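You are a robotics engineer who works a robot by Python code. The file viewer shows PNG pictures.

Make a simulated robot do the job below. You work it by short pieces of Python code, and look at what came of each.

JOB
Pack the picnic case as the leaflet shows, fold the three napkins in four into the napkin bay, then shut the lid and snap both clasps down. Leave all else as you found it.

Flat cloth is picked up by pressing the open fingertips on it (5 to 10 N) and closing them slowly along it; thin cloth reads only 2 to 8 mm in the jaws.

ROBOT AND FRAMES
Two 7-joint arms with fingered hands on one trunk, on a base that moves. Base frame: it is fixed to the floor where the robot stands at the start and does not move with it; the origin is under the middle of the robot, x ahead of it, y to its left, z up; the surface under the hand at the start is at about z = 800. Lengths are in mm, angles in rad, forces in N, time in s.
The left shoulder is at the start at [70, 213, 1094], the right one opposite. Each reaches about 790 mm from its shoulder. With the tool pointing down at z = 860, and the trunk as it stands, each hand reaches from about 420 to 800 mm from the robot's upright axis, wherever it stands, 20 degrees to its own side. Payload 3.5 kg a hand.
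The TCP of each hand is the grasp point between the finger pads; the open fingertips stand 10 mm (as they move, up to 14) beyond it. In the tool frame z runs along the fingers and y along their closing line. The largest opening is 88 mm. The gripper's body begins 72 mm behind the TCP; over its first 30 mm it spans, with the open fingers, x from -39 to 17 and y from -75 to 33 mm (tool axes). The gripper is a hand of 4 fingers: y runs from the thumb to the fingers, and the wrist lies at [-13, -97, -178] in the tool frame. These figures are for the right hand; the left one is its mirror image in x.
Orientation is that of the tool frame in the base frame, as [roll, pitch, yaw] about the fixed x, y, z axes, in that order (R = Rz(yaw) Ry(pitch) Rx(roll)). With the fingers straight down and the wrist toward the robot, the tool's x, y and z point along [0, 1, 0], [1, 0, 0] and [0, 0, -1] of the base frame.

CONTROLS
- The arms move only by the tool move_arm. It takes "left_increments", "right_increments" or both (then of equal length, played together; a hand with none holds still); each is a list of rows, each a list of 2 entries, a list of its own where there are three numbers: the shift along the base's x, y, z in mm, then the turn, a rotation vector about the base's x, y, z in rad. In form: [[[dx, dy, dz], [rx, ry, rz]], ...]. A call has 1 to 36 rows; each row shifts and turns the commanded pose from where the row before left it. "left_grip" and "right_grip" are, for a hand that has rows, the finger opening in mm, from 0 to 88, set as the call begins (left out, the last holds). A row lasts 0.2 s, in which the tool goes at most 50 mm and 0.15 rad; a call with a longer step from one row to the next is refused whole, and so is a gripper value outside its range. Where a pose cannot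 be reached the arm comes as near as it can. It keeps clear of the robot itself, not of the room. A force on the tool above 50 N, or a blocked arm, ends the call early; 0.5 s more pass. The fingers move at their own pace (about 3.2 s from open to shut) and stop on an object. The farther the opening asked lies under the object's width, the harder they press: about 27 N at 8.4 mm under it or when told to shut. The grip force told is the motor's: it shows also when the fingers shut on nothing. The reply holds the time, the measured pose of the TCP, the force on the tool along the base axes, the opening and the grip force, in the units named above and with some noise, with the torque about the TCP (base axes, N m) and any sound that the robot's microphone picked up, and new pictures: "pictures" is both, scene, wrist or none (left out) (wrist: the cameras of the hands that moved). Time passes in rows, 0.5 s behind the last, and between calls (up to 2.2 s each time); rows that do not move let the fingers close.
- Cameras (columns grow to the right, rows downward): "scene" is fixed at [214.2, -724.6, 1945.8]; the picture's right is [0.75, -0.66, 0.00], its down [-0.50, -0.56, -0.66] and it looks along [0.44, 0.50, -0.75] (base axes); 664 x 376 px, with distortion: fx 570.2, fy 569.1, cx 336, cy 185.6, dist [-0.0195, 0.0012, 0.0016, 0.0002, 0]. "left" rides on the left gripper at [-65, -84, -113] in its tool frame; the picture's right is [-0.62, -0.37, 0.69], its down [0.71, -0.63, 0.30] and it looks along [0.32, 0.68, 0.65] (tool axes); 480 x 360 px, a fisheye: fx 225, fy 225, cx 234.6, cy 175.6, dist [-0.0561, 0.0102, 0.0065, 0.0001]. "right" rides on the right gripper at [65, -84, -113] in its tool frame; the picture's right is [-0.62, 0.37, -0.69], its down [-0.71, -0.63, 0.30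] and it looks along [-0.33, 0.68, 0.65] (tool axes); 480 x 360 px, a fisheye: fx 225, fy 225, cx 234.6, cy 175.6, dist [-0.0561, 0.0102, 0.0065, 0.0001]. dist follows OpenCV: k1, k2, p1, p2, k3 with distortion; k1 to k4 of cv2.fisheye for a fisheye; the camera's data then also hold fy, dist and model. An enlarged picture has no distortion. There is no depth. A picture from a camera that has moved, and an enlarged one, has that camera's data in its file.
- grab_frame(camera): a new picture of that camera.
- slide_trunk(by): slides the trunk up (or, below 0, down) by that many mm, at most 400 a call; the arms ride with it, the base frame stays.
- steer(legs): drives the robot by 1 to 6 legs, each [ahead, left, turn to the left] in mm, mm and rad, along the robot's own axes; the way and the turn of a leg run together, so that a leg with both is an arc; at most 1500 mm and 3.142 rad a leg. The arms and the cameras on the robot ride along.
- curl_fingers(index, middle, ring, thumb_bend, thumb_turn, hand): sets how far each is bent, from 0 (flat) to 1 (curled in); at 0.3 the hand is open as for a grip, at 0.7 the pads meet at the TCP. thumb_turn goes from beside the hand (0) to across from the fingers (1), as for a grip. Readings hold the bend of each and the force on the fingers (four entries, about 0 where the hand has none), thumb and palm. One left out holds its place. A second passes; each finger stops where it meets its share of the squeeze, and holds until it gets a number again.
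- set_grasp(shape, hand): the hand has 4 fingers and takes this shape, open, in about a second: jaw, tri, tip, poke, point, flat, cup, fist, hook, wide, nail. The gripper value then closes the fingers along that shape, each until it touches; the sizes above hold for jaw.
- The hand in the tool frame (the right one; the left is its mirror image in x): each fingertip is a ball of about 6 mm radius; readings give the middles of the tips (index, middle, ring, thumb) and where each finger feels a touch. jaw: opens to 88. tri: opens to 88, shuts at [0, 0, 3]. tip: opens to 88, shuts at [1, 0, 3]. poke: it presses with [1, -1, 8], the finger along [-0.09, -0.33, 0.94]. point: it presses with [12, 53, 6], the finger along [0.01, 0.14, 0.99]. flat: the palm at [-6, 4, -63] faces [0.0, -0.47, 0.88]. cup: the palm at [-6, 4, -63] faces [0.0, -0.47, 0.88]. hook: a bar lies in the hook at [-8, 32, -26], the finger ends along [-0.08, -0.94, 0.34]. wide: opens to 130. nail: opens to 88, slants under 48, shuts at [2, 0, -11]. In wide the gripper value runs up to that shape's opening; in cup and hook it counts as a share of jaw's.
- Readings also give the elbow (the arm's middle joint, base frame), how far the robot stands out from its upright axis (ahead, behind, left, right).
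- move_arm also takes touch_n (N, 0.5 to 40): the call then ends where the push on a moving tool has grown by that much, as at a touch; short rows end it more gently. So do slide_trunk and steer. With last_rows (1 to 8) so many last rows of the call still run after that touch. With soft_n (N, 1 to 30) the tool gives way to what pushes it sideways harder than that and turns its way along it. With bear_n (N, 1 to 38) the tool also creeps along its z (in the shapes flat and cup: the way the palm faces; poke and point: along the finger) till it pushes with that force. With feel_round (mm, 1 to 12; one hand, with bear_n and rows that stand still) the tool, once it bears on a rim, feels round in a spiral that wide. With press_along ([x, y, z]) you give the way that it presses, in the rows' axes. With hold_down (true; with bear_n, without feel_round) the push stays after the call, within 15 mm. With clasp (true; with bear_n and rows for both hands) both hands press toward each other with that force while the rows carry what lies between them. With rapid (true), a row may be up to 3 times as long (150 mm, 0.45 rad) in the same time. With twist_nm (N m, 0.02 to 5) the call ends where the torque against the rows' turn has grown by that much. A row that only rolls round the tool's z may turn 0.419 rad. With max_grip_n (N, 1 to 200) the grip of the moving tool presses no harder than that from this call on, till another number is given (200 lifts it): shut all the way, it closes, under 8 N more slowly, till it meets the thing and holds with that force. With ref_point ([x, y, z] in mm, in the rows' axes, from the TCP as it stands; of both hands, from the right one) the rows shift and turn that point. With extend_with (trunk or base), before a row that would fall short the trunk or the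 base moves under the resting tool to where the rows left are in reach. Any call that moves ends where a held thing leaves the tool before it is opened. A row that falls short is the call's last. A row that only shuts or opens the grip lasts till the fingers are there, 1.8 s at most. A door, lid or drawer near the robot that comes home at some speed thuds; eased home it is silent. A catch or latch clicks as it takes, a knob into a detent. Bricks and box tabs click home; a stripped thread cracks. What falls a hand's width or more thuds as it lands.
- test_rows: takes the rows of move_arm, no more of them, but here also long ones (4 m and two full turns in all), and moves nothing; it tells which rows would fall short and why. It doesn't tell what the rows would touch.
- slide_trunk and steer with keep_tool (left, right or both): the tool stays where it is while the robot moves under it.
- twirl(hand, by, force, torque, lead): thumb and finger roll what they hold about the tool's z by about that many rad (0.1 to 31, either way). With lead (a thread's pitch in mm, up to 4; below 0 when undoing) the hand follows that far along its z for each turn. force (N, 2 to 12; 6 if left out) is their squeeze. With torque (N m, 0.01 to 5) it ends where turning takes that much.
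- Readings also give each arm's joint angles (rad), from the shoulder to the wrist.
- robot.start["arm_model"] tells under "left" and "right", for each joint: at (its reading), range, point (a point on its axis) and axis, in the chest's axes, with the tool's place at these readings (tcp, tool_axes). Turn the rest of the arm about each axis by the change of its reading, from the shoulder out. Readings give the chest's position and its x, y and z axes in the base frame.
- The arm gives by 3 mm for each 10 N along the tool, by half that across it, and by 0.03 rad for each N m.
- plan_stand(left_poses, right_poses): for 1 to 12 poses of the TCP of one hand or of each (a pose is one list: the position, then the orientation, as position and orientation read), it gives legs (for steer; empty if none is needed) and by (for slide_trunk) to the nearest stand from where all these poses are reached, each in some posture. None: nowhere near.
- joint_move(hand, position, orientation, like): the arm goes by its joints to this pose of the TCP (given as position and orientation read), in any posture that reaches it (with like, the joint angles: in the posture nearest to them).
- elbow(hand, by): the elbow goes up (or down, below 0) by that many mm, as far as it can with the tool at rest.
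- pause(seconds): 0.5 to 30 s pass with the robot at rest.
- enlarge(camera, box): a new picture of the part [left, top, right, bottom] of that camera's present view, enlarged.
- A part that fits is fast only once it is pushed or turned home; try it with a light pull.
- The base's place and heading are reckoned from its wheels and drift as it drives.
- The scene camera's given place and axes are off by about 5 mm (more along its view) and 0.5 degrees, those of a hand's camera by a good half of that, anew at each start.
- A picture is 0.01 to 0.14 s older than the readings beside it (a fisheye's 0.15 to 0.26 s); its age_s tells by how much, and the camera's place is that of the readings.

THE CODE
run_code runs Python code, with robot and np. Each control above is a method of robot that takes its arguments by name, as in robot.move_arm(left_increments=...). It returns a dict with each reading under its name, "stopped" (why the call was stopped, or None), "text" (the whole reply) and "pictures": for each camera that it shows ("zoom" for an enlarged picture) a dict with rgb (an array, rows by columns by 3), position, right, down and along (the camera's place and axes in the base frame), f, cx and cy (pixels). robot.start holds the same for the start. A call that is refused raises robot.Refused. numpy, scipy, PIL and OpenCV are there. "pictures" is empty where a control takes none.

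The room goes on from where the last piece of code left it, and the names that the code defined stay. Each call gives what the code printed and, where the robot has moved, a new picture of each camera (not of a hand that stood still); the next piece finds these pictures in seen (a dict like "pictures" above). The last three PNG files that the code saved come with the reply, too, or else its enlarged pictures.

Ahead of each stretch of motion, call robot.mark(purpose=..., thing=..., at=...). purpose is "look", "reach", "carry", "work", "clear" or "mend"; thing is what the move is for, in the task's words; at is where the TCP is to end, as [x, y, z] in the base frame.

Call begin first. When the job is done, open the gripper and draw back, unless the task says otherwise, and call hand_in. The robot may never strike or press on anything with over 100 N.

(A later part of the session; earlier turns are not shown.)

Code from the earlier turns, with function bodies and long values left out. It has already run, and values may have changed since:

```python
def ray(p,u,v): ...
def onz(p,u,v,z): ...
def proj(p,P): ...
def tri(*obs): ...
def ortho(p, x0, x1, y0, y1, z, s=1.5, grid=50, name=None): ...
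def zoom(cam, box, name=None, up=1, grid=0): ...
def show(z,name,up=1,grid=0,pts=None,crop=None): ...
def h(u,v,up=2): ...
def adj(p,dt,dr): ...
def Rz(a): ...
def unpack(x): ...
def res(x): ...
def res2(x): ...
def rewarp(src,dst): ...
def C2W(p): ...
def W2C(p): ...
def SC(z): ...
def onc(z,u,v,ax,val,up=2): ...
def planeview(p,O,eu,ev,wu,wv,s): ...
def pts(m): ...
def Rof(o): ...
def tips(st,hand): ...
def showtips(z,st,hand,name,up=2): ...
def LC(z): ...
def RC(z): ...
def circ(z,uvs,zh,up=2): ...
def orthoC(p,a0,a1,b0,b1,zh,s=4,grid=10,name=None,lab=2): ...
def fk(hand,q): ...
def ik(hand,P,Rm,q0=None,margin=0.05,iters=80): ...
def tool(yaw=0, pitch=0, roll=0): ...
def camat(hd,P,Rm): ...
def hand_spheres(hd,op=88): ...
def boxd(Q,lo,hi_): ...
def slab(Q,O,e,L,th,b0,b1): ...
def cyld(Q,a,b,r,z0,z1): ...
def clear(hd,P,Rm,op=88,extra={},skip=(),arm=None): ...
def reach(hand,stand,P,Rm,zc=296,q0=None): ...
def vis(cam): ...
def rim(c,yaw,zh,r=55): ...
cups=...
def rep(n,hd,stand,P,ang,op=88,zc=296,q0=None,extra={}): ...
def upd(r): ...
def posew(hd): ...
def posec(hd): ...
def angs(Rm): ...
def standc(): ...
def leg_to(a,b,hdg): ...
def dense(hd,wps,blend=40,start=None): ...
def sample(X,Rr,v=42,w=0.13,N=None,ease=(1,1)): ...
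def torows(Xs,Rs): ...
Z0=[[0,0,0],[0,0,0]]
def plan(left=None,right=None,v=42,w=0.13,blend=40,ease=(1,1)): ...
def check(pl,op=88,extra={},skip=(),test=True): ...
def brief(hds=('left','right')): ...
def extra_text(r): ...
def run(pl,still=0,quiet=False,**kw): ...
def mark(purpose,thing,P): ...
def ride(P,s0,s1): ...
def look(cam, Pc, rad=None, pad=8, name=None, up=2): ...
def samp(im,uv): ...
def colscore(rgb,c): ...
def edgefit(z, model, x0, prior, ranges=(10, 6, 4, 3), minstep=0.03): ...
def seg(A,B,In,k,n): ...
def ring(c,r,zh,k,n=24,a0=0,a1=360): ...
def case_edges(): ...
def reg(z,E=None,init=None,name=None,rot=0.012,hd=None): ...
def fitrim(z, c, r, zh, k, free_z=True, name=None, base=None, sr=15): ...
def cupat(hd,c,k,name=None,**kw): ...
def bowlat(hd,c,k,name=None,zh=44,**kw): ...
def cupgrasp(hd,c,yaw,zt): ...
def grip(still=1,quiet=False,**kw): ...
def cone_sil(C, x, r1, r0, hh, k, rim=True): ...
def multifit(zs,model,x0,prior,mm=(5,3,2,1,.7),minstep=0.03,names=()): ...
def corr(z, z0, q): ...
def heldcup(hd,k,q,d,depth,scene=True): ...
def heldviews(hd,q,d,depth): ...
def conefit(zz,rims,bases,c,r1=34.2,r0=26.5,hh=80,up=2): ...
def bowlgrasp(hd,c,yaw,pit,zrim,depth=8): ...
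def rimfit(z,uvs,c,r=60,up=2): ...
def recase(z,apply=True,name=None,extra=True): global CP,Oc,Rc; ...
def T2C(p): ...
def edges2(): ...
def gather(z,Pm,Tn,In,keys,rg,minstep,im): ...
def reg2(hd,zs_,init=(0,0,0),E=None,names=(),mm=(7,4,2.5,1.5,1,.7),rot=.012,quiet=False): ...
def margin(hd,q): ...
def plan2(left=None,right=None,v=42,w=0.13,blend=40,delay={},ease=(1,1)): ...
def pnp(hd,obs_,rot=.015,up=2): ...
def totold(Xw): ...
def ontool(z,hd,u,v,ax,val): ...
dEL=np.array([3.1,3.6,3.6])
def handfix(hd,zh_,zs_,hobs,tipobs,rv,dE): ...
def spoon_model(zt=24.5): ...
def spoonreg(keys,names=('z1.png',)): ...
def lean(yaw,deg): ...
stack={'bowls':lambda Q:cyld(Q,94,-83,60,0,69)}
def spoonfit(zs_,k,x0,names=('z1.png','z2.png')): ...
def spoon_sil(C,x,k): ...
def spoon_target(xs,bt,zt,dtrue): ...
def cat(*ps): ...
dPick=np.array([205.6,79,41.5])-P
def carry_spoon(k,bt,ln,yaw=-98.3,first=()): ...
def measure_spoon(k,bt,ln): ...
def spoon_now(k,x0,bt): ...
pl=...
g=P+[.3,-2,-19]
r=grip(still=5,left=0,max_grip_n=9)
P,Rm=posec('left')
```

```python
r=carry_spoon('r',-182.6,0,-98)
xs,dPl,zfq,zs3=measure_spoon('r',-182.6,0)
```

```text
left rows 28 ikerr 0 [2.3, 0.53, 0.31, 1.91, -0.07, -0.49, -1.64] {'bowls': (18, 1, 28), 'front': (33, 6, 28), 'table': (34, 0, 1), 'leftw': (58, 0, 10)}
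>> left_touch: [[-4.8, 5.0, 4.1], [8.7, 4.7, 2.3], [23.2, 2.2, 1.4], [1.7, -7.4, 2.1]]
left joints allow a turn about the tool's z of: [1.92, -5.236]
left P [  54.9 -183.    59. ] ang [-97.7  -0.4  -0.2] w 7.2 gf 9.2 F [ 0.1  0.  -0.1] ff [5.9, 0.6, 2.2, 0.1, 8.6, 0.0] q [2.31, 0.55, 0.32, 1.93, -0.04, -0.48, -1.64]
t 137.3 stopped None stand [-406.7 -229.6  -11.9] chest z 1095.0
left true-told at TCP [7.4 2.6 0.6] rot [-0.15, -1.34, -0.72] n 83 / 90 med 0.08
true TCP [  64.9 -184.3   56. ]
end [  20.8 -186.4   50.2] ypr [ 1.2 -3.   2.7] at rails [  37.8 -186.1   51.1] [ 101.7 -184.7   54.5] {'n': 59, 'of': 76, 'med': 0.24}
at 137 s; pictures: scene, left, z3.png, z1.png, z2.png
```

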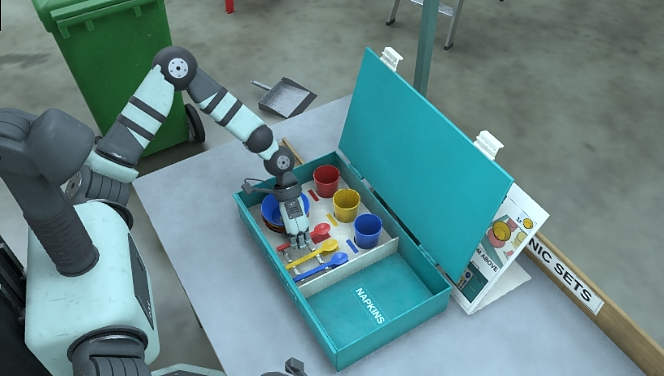

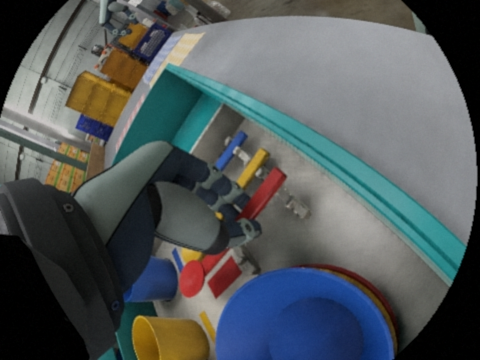

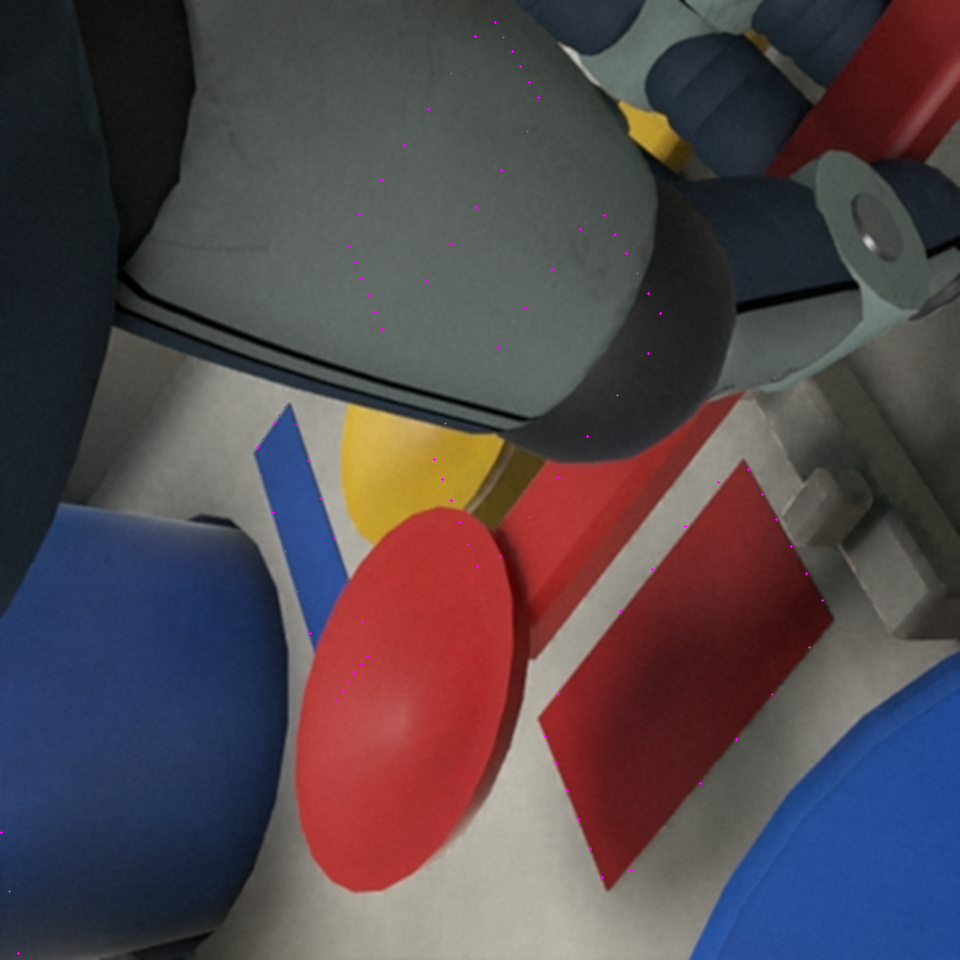

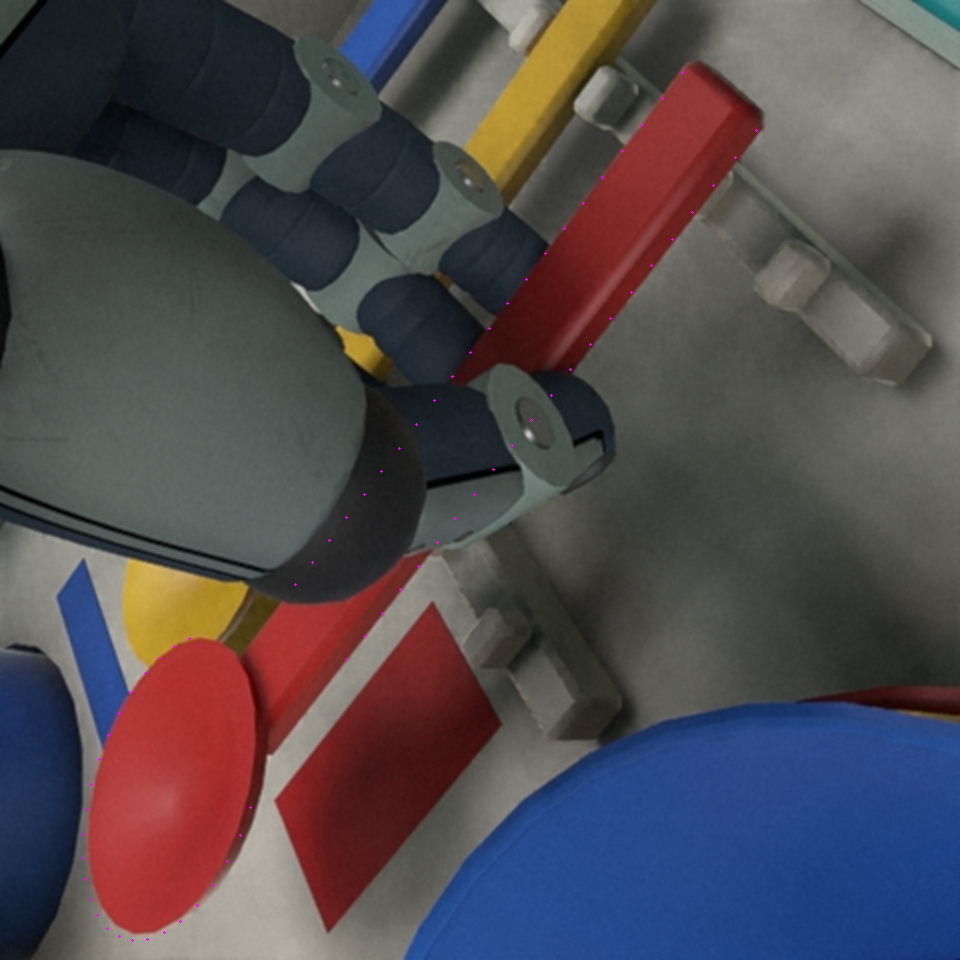

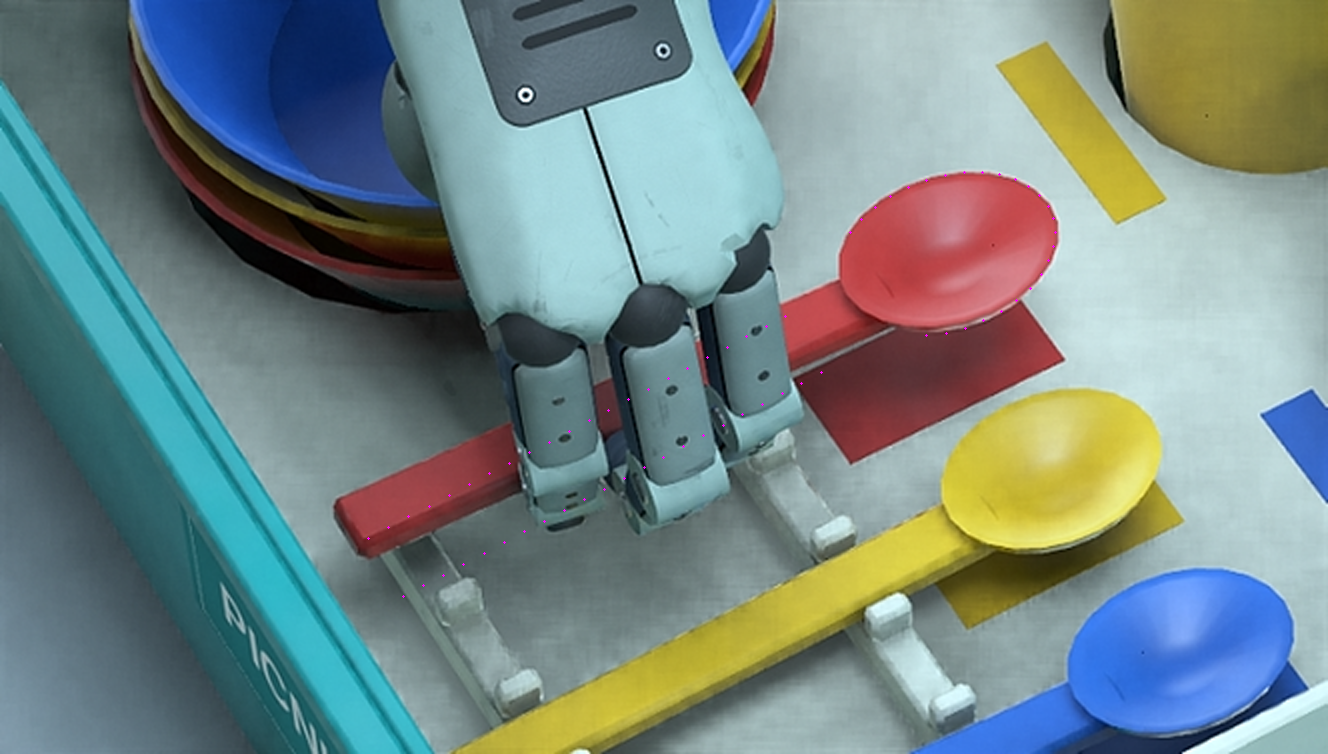

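```python
brief()
```

```text
left P [  54.9 -183.    59. ] ang [-97.7  -0.4  -0.2] w 7.2 gf 9.2 F [ 0.1  0.  -0.1] ff [5.9, 0.6, 2.2, 0.1, 8.6, 0.0] q [2.31, 0.55, 0.32, 1.93, -0.04, -0.48, -1.64]
right P [ -45.6 -658.4  199.8] ang [-12.3   0.2   0.2] w 16.6 gf 0.0 F [ 0.   0.5 -0.7] ff [0.0, 0.0, 0.1, 0.0, 0.0, 0.1] q [2.48, 1.33, 1.15, 2.14, 1.39, 0.04, -0.78]
t 137.3 stopped None stand [-406.7 -229.6  -11.9] chest z 1095.0
at 137 s; pictures: none, as the robot has not moved
```

```python
dPl=np.array([6.5,0.3,2.4])
P,Rm=posec('left')
zf=look('left',[P+v for v in np.array([(100,0,-5),(-48,0,-5),(30,30,-30),(30,-30,-30)])],pad=6)
zs3=look('scene',[(88,-178,55)],70)
zz=[look('left',[(110,-170,27),(195,-200,27),(195,-266,27),(110,-278,27)],pad=3),look('left',[(3,-296,27),(3,-180,27),(40,-250,27)],pad=3),zf]
print(dPl-Rm@dEL)
q,dL=reg2('left',zz,(3.5,4.3,5.4),names=('z3.png',),rot=.003,mm=(3,2,1.5,1,.7))
zfq=corr(zf,None,q); T=P+dL+Rm@dEL; print('true TCP',T)
show(zfq,'z1.png',2); show(zs3,'z2.png',2)
show(corr(zz[0],None,q),'z3.png',2,pts=C2W([e[0] for e in edges2()]))
```

```text
[3.9 4.3 6. ]
left true-told at TCP [5.2 4.5 6.3] rot [-0.02, 0.11, -0.46] n 81 / 81 med 0.06
true TCP [  62.6 -182.4   61.6]
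at 137 s; pictures: z1.png, z2.png, z3.png
```

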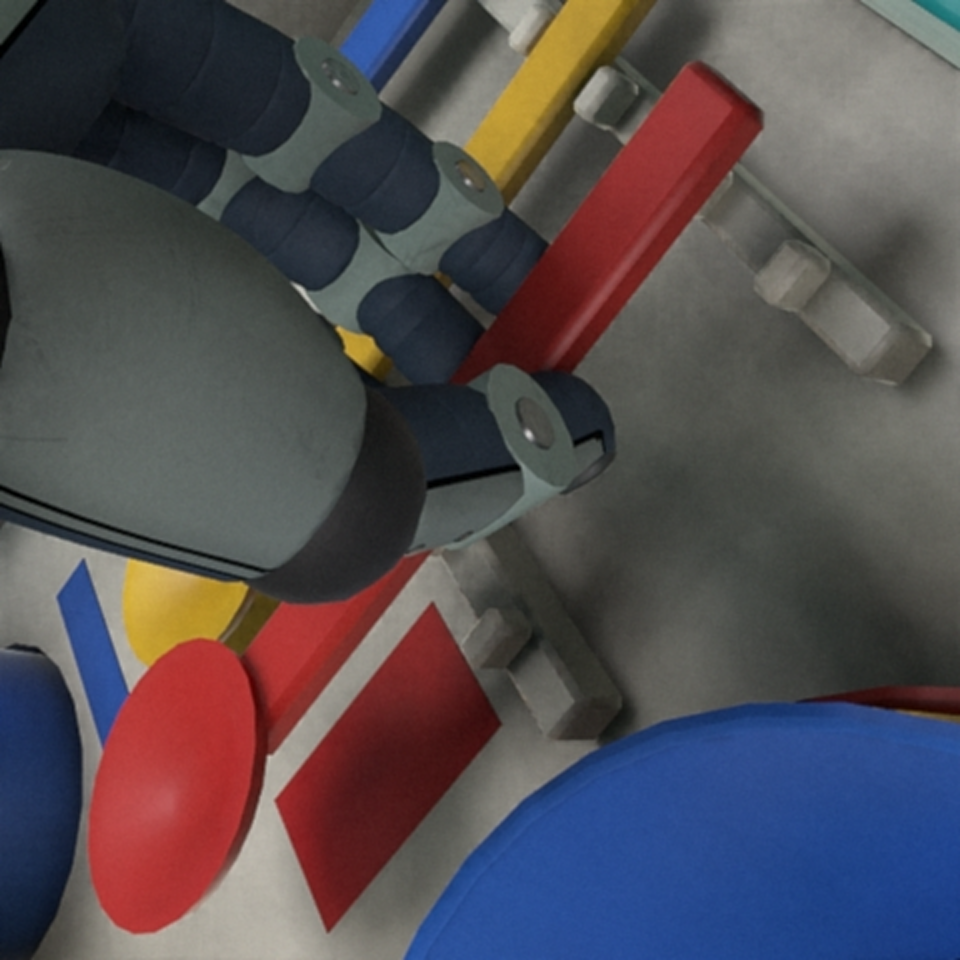

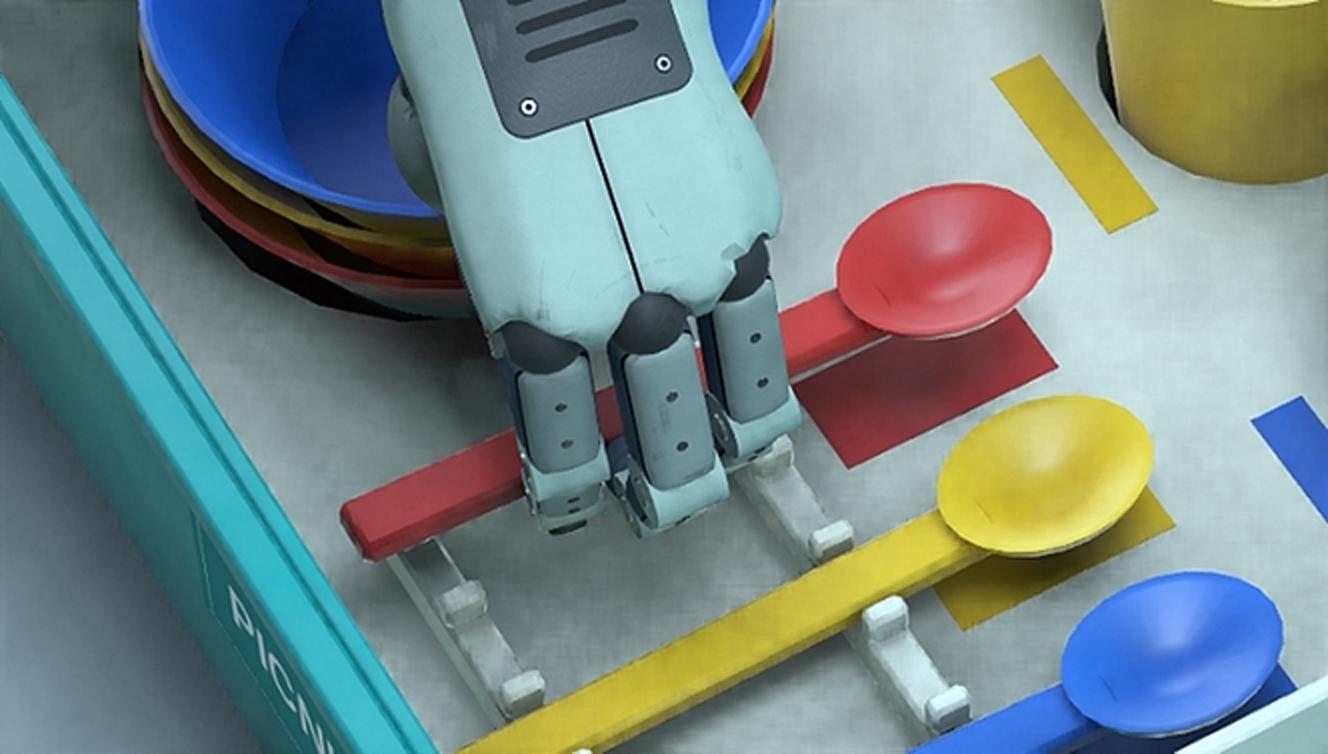

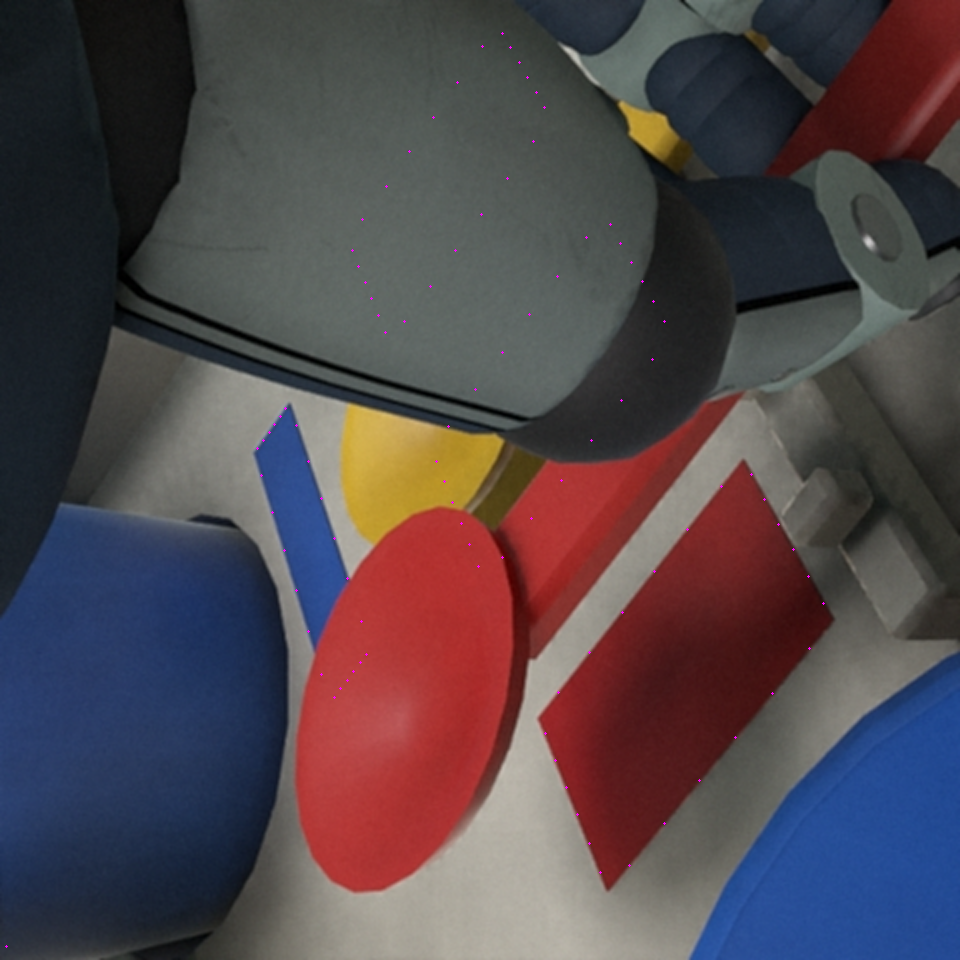

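```python
try:
    e1=tri([(zs3,*h(352,522)),(zfq,*h(730,88))]); e2=tri([(zs3,*h(946,258)),(zfq,*h(175,785))])
    print(e1,e2)
except Exception as e: print(e)
```

```text
not enough values to unpack (expected 3, got 2)
at 137 s; pictures: none, as the robot has not moved
```

```python
e1=tri((zs3,*h(352,522)),(zfq,*h(730,88))); e2=tri((zs3,*h(946,258)),(zfq,*h(175,785)))
print(T2C(e1[0]) if False else W2C(e1[0]),e1[1],W2C(e2[0]),e2[1])
a_=W2C(e1[0]); b_=W2C(e2[0]); d_=b_-a_
print(np.linalg.norm(d_))
```

```text
[  21.  -180.9   61.3] [0.4, 0.4] [ 141.  -183.8   60.9] [0.1, 0.1]
120.04113728485314
at 137 s; pictures: none, as the robot has not moved
```

```python
xs=spoonfit([zfq,zs3],'r',np.r_[21,-180.9,59.5,np.radians(-1.4),np.radians(1.4),0])
dPl=dL+Rm@dEL; print(dPl)
Pn,Rn=spoon_target(xs,-182.6,40.0,dPl); print(Pn,angs(Rn))
```

```text
end [  21.  -182.3   59.6] ypr [-0.9  1.   1.4] at rails [  38.  -182.6   59.3] [ 102.  -183.6   58.1] {'n': 97, 'of': 97, 'med': 0.08}
[7.8 0.5 2.6]
move [ -2.5   0.4 -18.8]
[  52.3 -182.6   40.2] [-96.7  -0.5   0.8]
at 137 s; pictures: z1.png, z2.png
```

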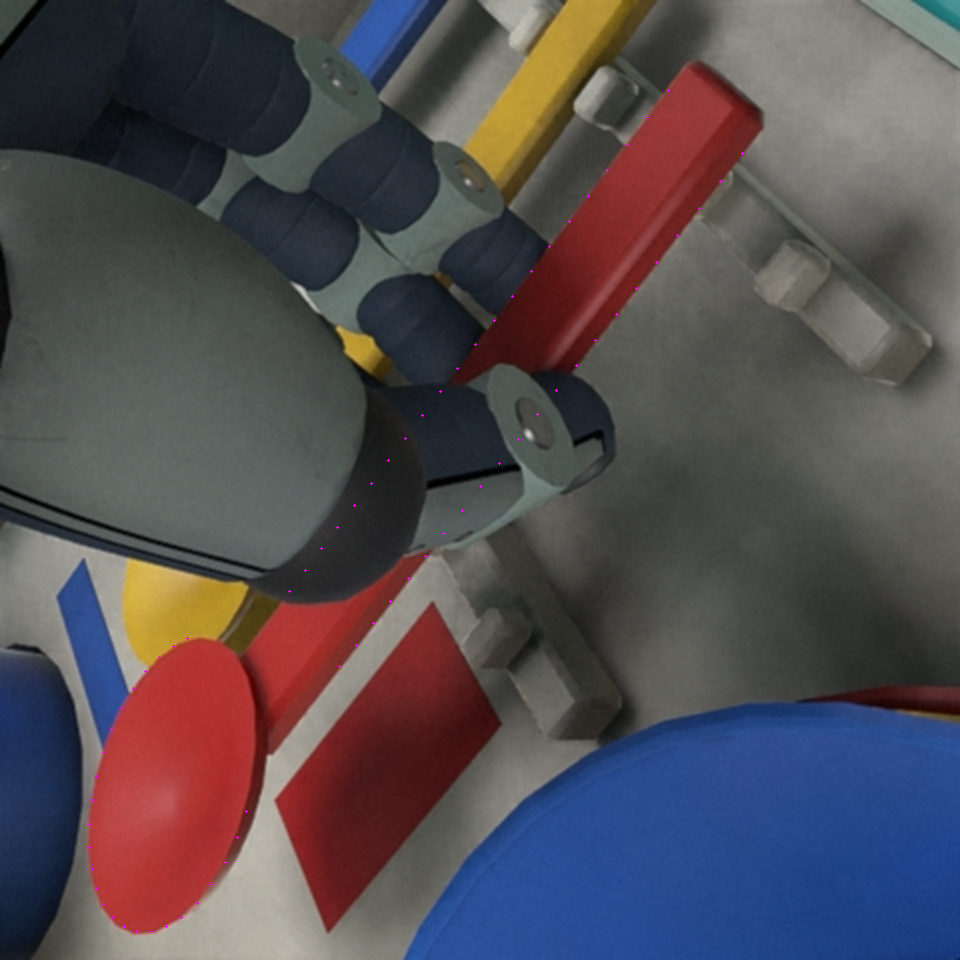

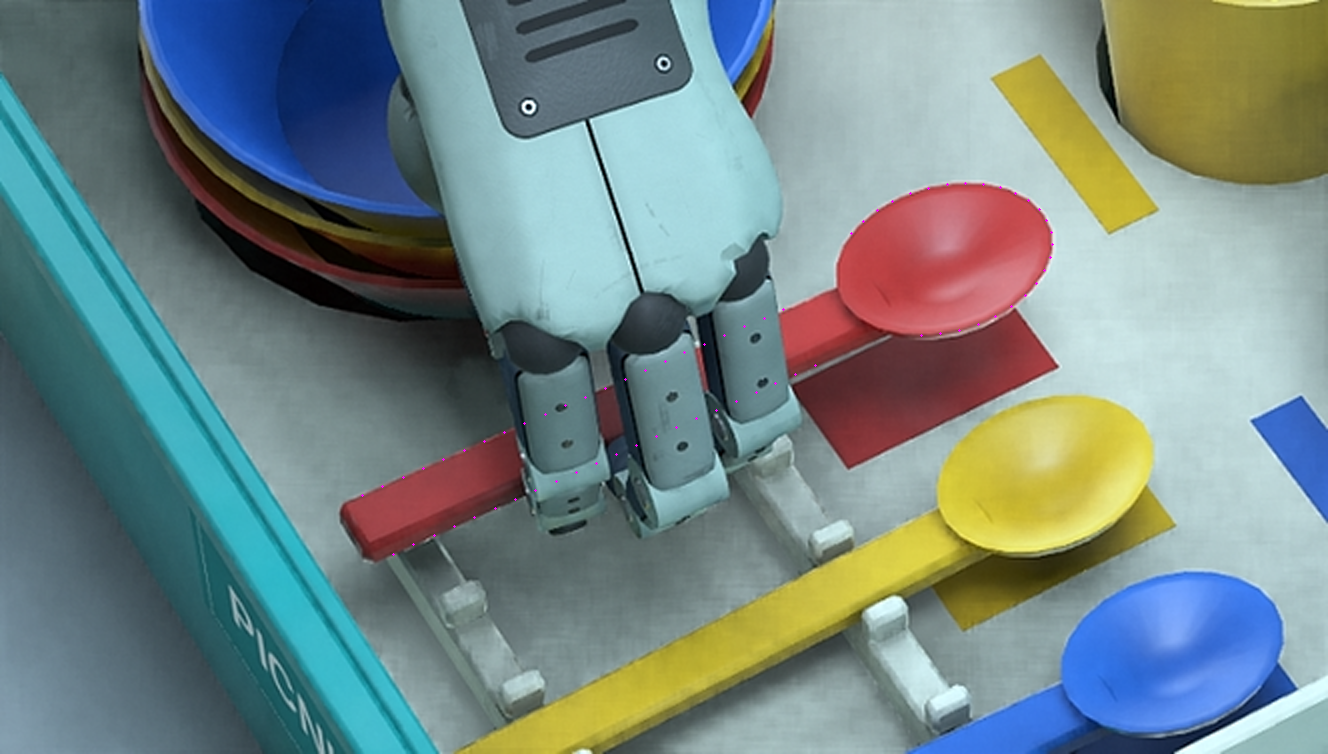

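```python
mark('carry','red spoon',Pn)
r=run(plan(left=[(Pn+[0,0,11],Rn,3),(Pn,)],v=5),touch_n=1.5)
xs2,dPl2=spoon_now('r',np.r_[18.5,-182.6,40,0,0,xs[5]],-182.4)
```

```text
>> left_touch: [[-5.3, 5.7, 4.0], [8.5, 3.6, 3.0], [22.4, 2.2, 1.0], [1.0, -8.1, 2.8]]
left joints allow a turn about the tool's z of: [1.92, -5.236]
left P [  53.1 -182.2   40.5] ang [-97.1  -0.6   0.8] w 7.2 gf 8.8 F [ 0.1 -0.1 -0.1] ff [5.8, 0.6, 2.1, 0.0, 8.6, 0.1] q [2.27, 0.54, 0.31, 1.94, -0.06, -0.41, -1.67]
t 139.0 stopped None stand [-406.7 -229.6  -11.9] chest z 1095.0
left true-told at TCP [3.6 4.7 7.4] rot [0.07, 0.29, -0.3] n 68 / 71 med 0.07
true TCP [  59.4 -181.4   44.3]
end [  18.8 -182.5   41. ] ypr [-0.1  0.2  1.6] at rails [  35.8 -182.5   41. ] [  99.8 -182.7   40.7] {'n': 86, 'of': 92, 'med': 0.12}
at 139 s; pictures: scene, left, z1.png, z2.png
```

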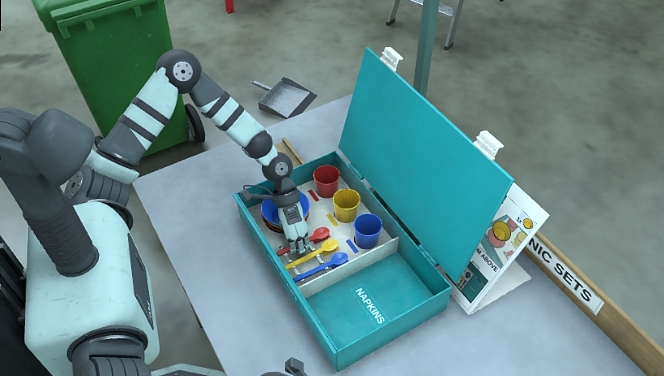

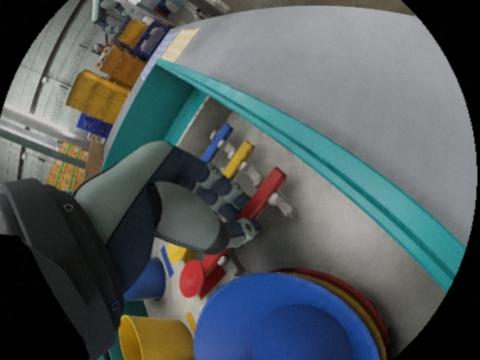

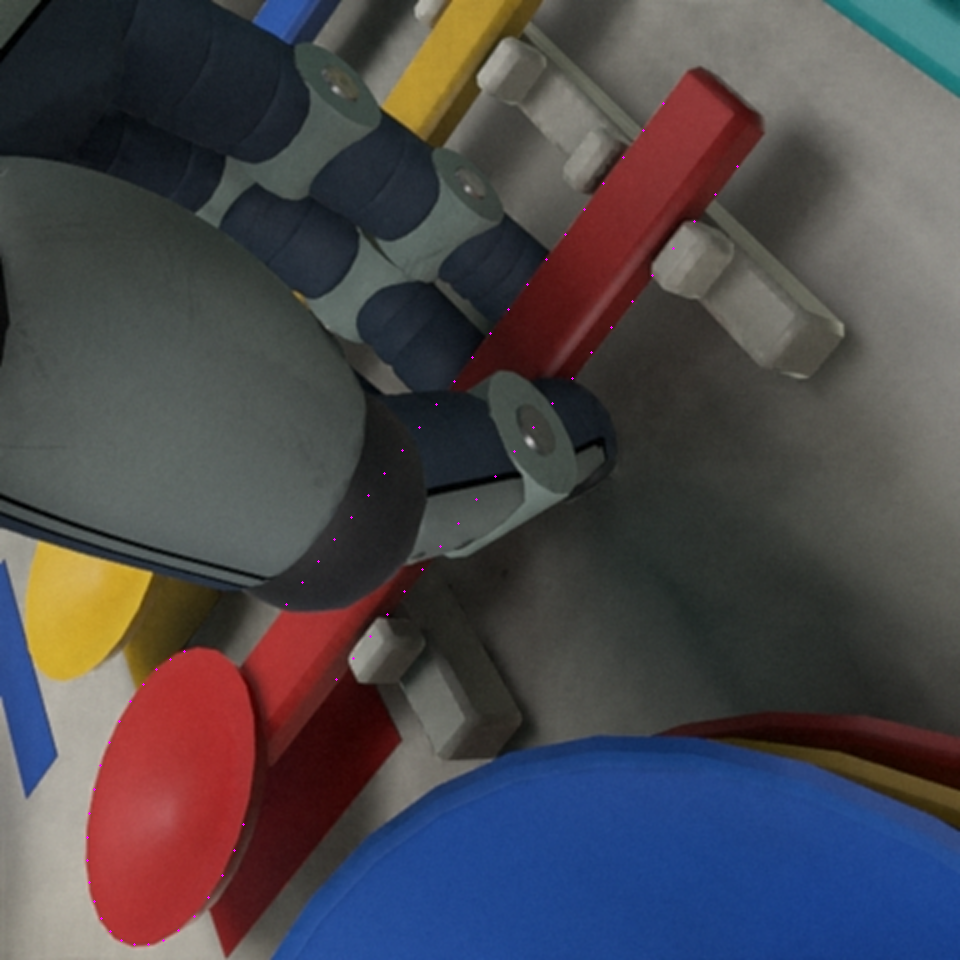

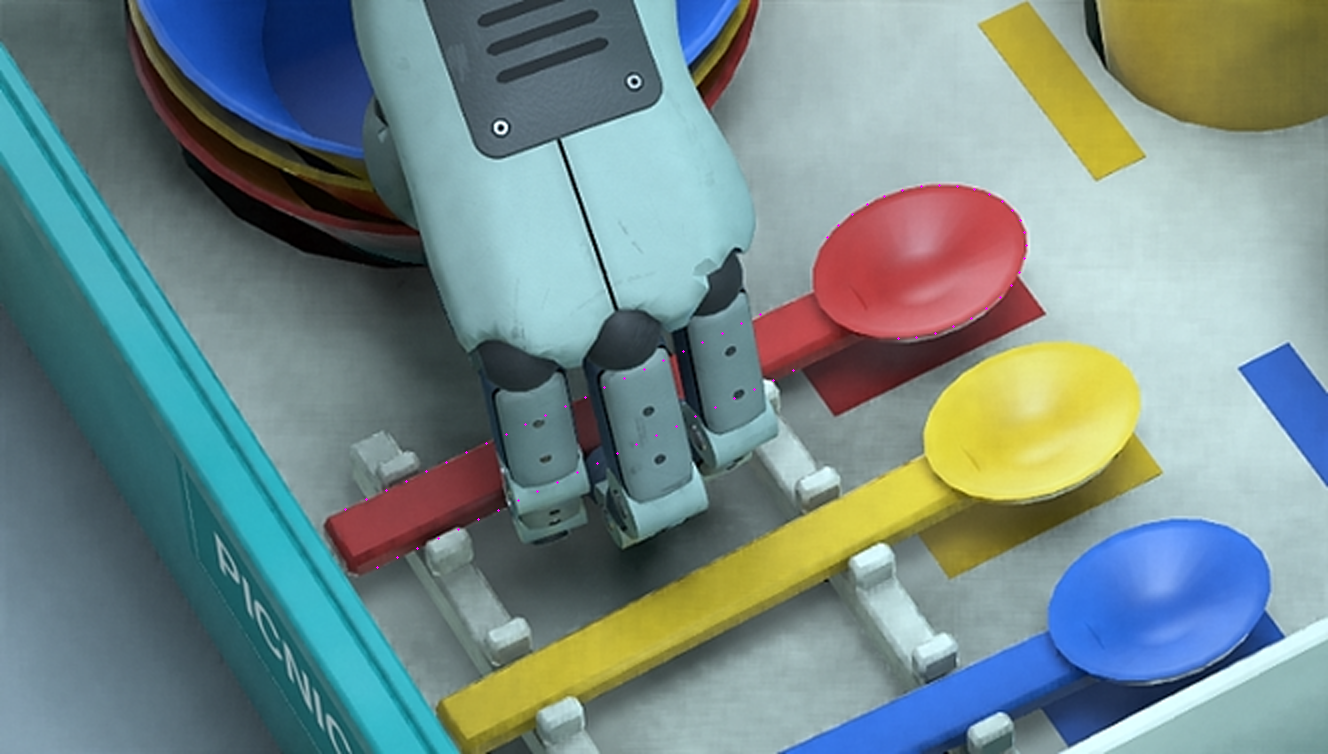

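```python
P,Rm=posec('left')
mark('clear','red spoon',P+[0,0,2])
dz=lambda z:[[0,0,z],[0,0,0]]
r=robot.move_arm(left_increments=[dz(-.5),dz(0),dz(0),dz(1),dz(1),dz(0)],left_grip=18); upd(r); brief()
xs2,dPl2=spoon_now('r',np.r_[18.5,-182.6,39.6,0,0,0],-182.4)
```

```text
left P [  53.  -182.6   42.1] ang [-97.1  -0.6   0.8] w 16.3 gf 0.1 F [ 0.1 -0.1 -0.2] ff [0.0, 0.0, 0.0, 0.0, 0.1, 0.0] q [2.27, 0.54, 0.31, 1.95, -0.05, -0.41, -1.66]
right P [ -45.5 -658.3  199.8] ang [-12.3   0.2   0.2] w 16.6 gf 0.0 F [ 0.1  0.4 -0.7] ff [0.0, 0.0, 0.0, 0.1, 0.1, 0.0] q [2.48, 1.33, 1.15, 2.14, 1.39, 0.04, -0.78]
t 141.1 stopped None stand [-406.7 -229.6  -11.9] chest z 1095.0
left true-told at TCP [3.7 4.8 6.3] rot [0.03, 0.46, -0.22] n 68 / 72 med 0.07
true TCP [  59.4 -181.7   44.8]
end [  18.8 -182.5   39.9] ypr [-0.8 -0.  -0.3] at rails [  35.8 -182.8   39.9] [  99.8 -183.7   39.9] {'n': 86, 'of': 90, 'med': 0.09}
at 141 s; pictures: scene, left, z1.png, z2.png
```

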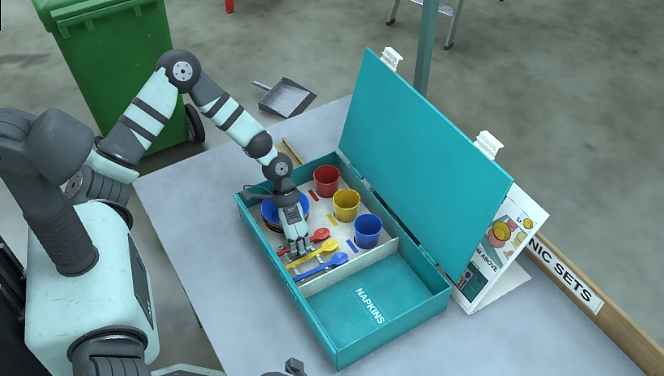

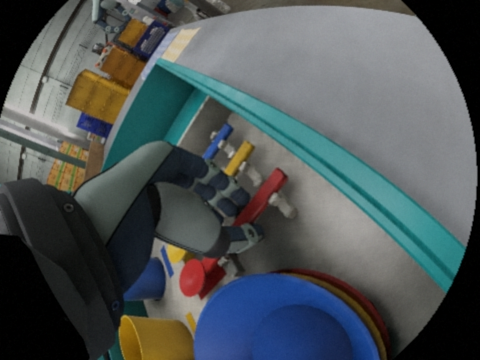

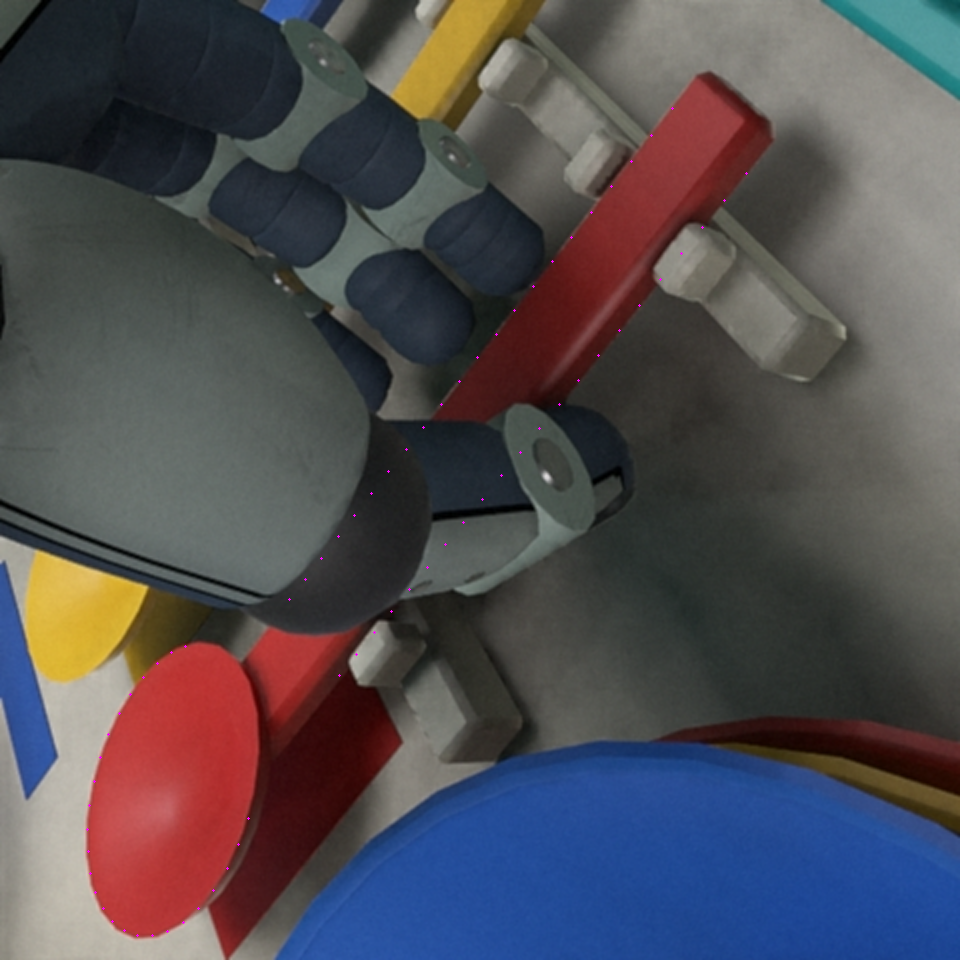

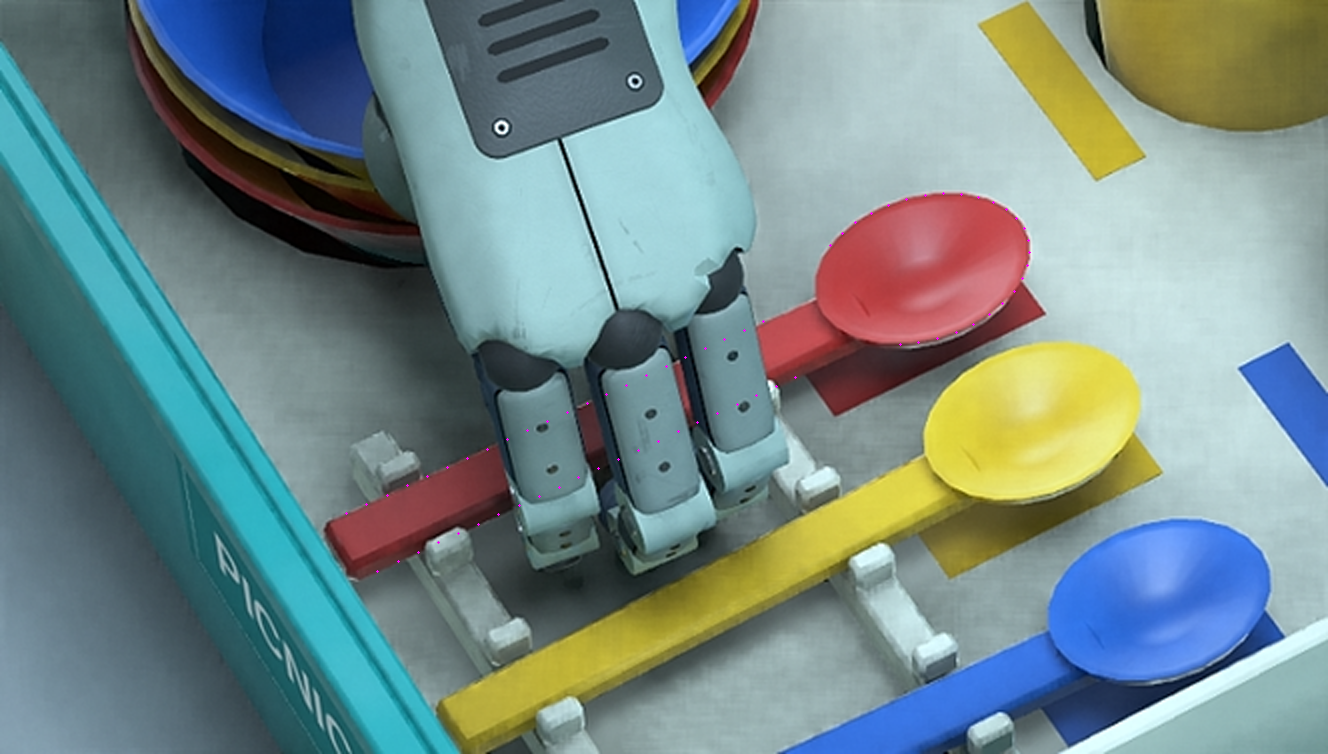

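```python
pr=robot.grab_frame(camera='right')['pictures']['right']
show(pr,'z1.png',2)
orthoC(pr,-250,560,-1400,-450,0,1.2,50,'z2.png');
```

```text
at 141 s; pictures: z1.png, z2.png
```

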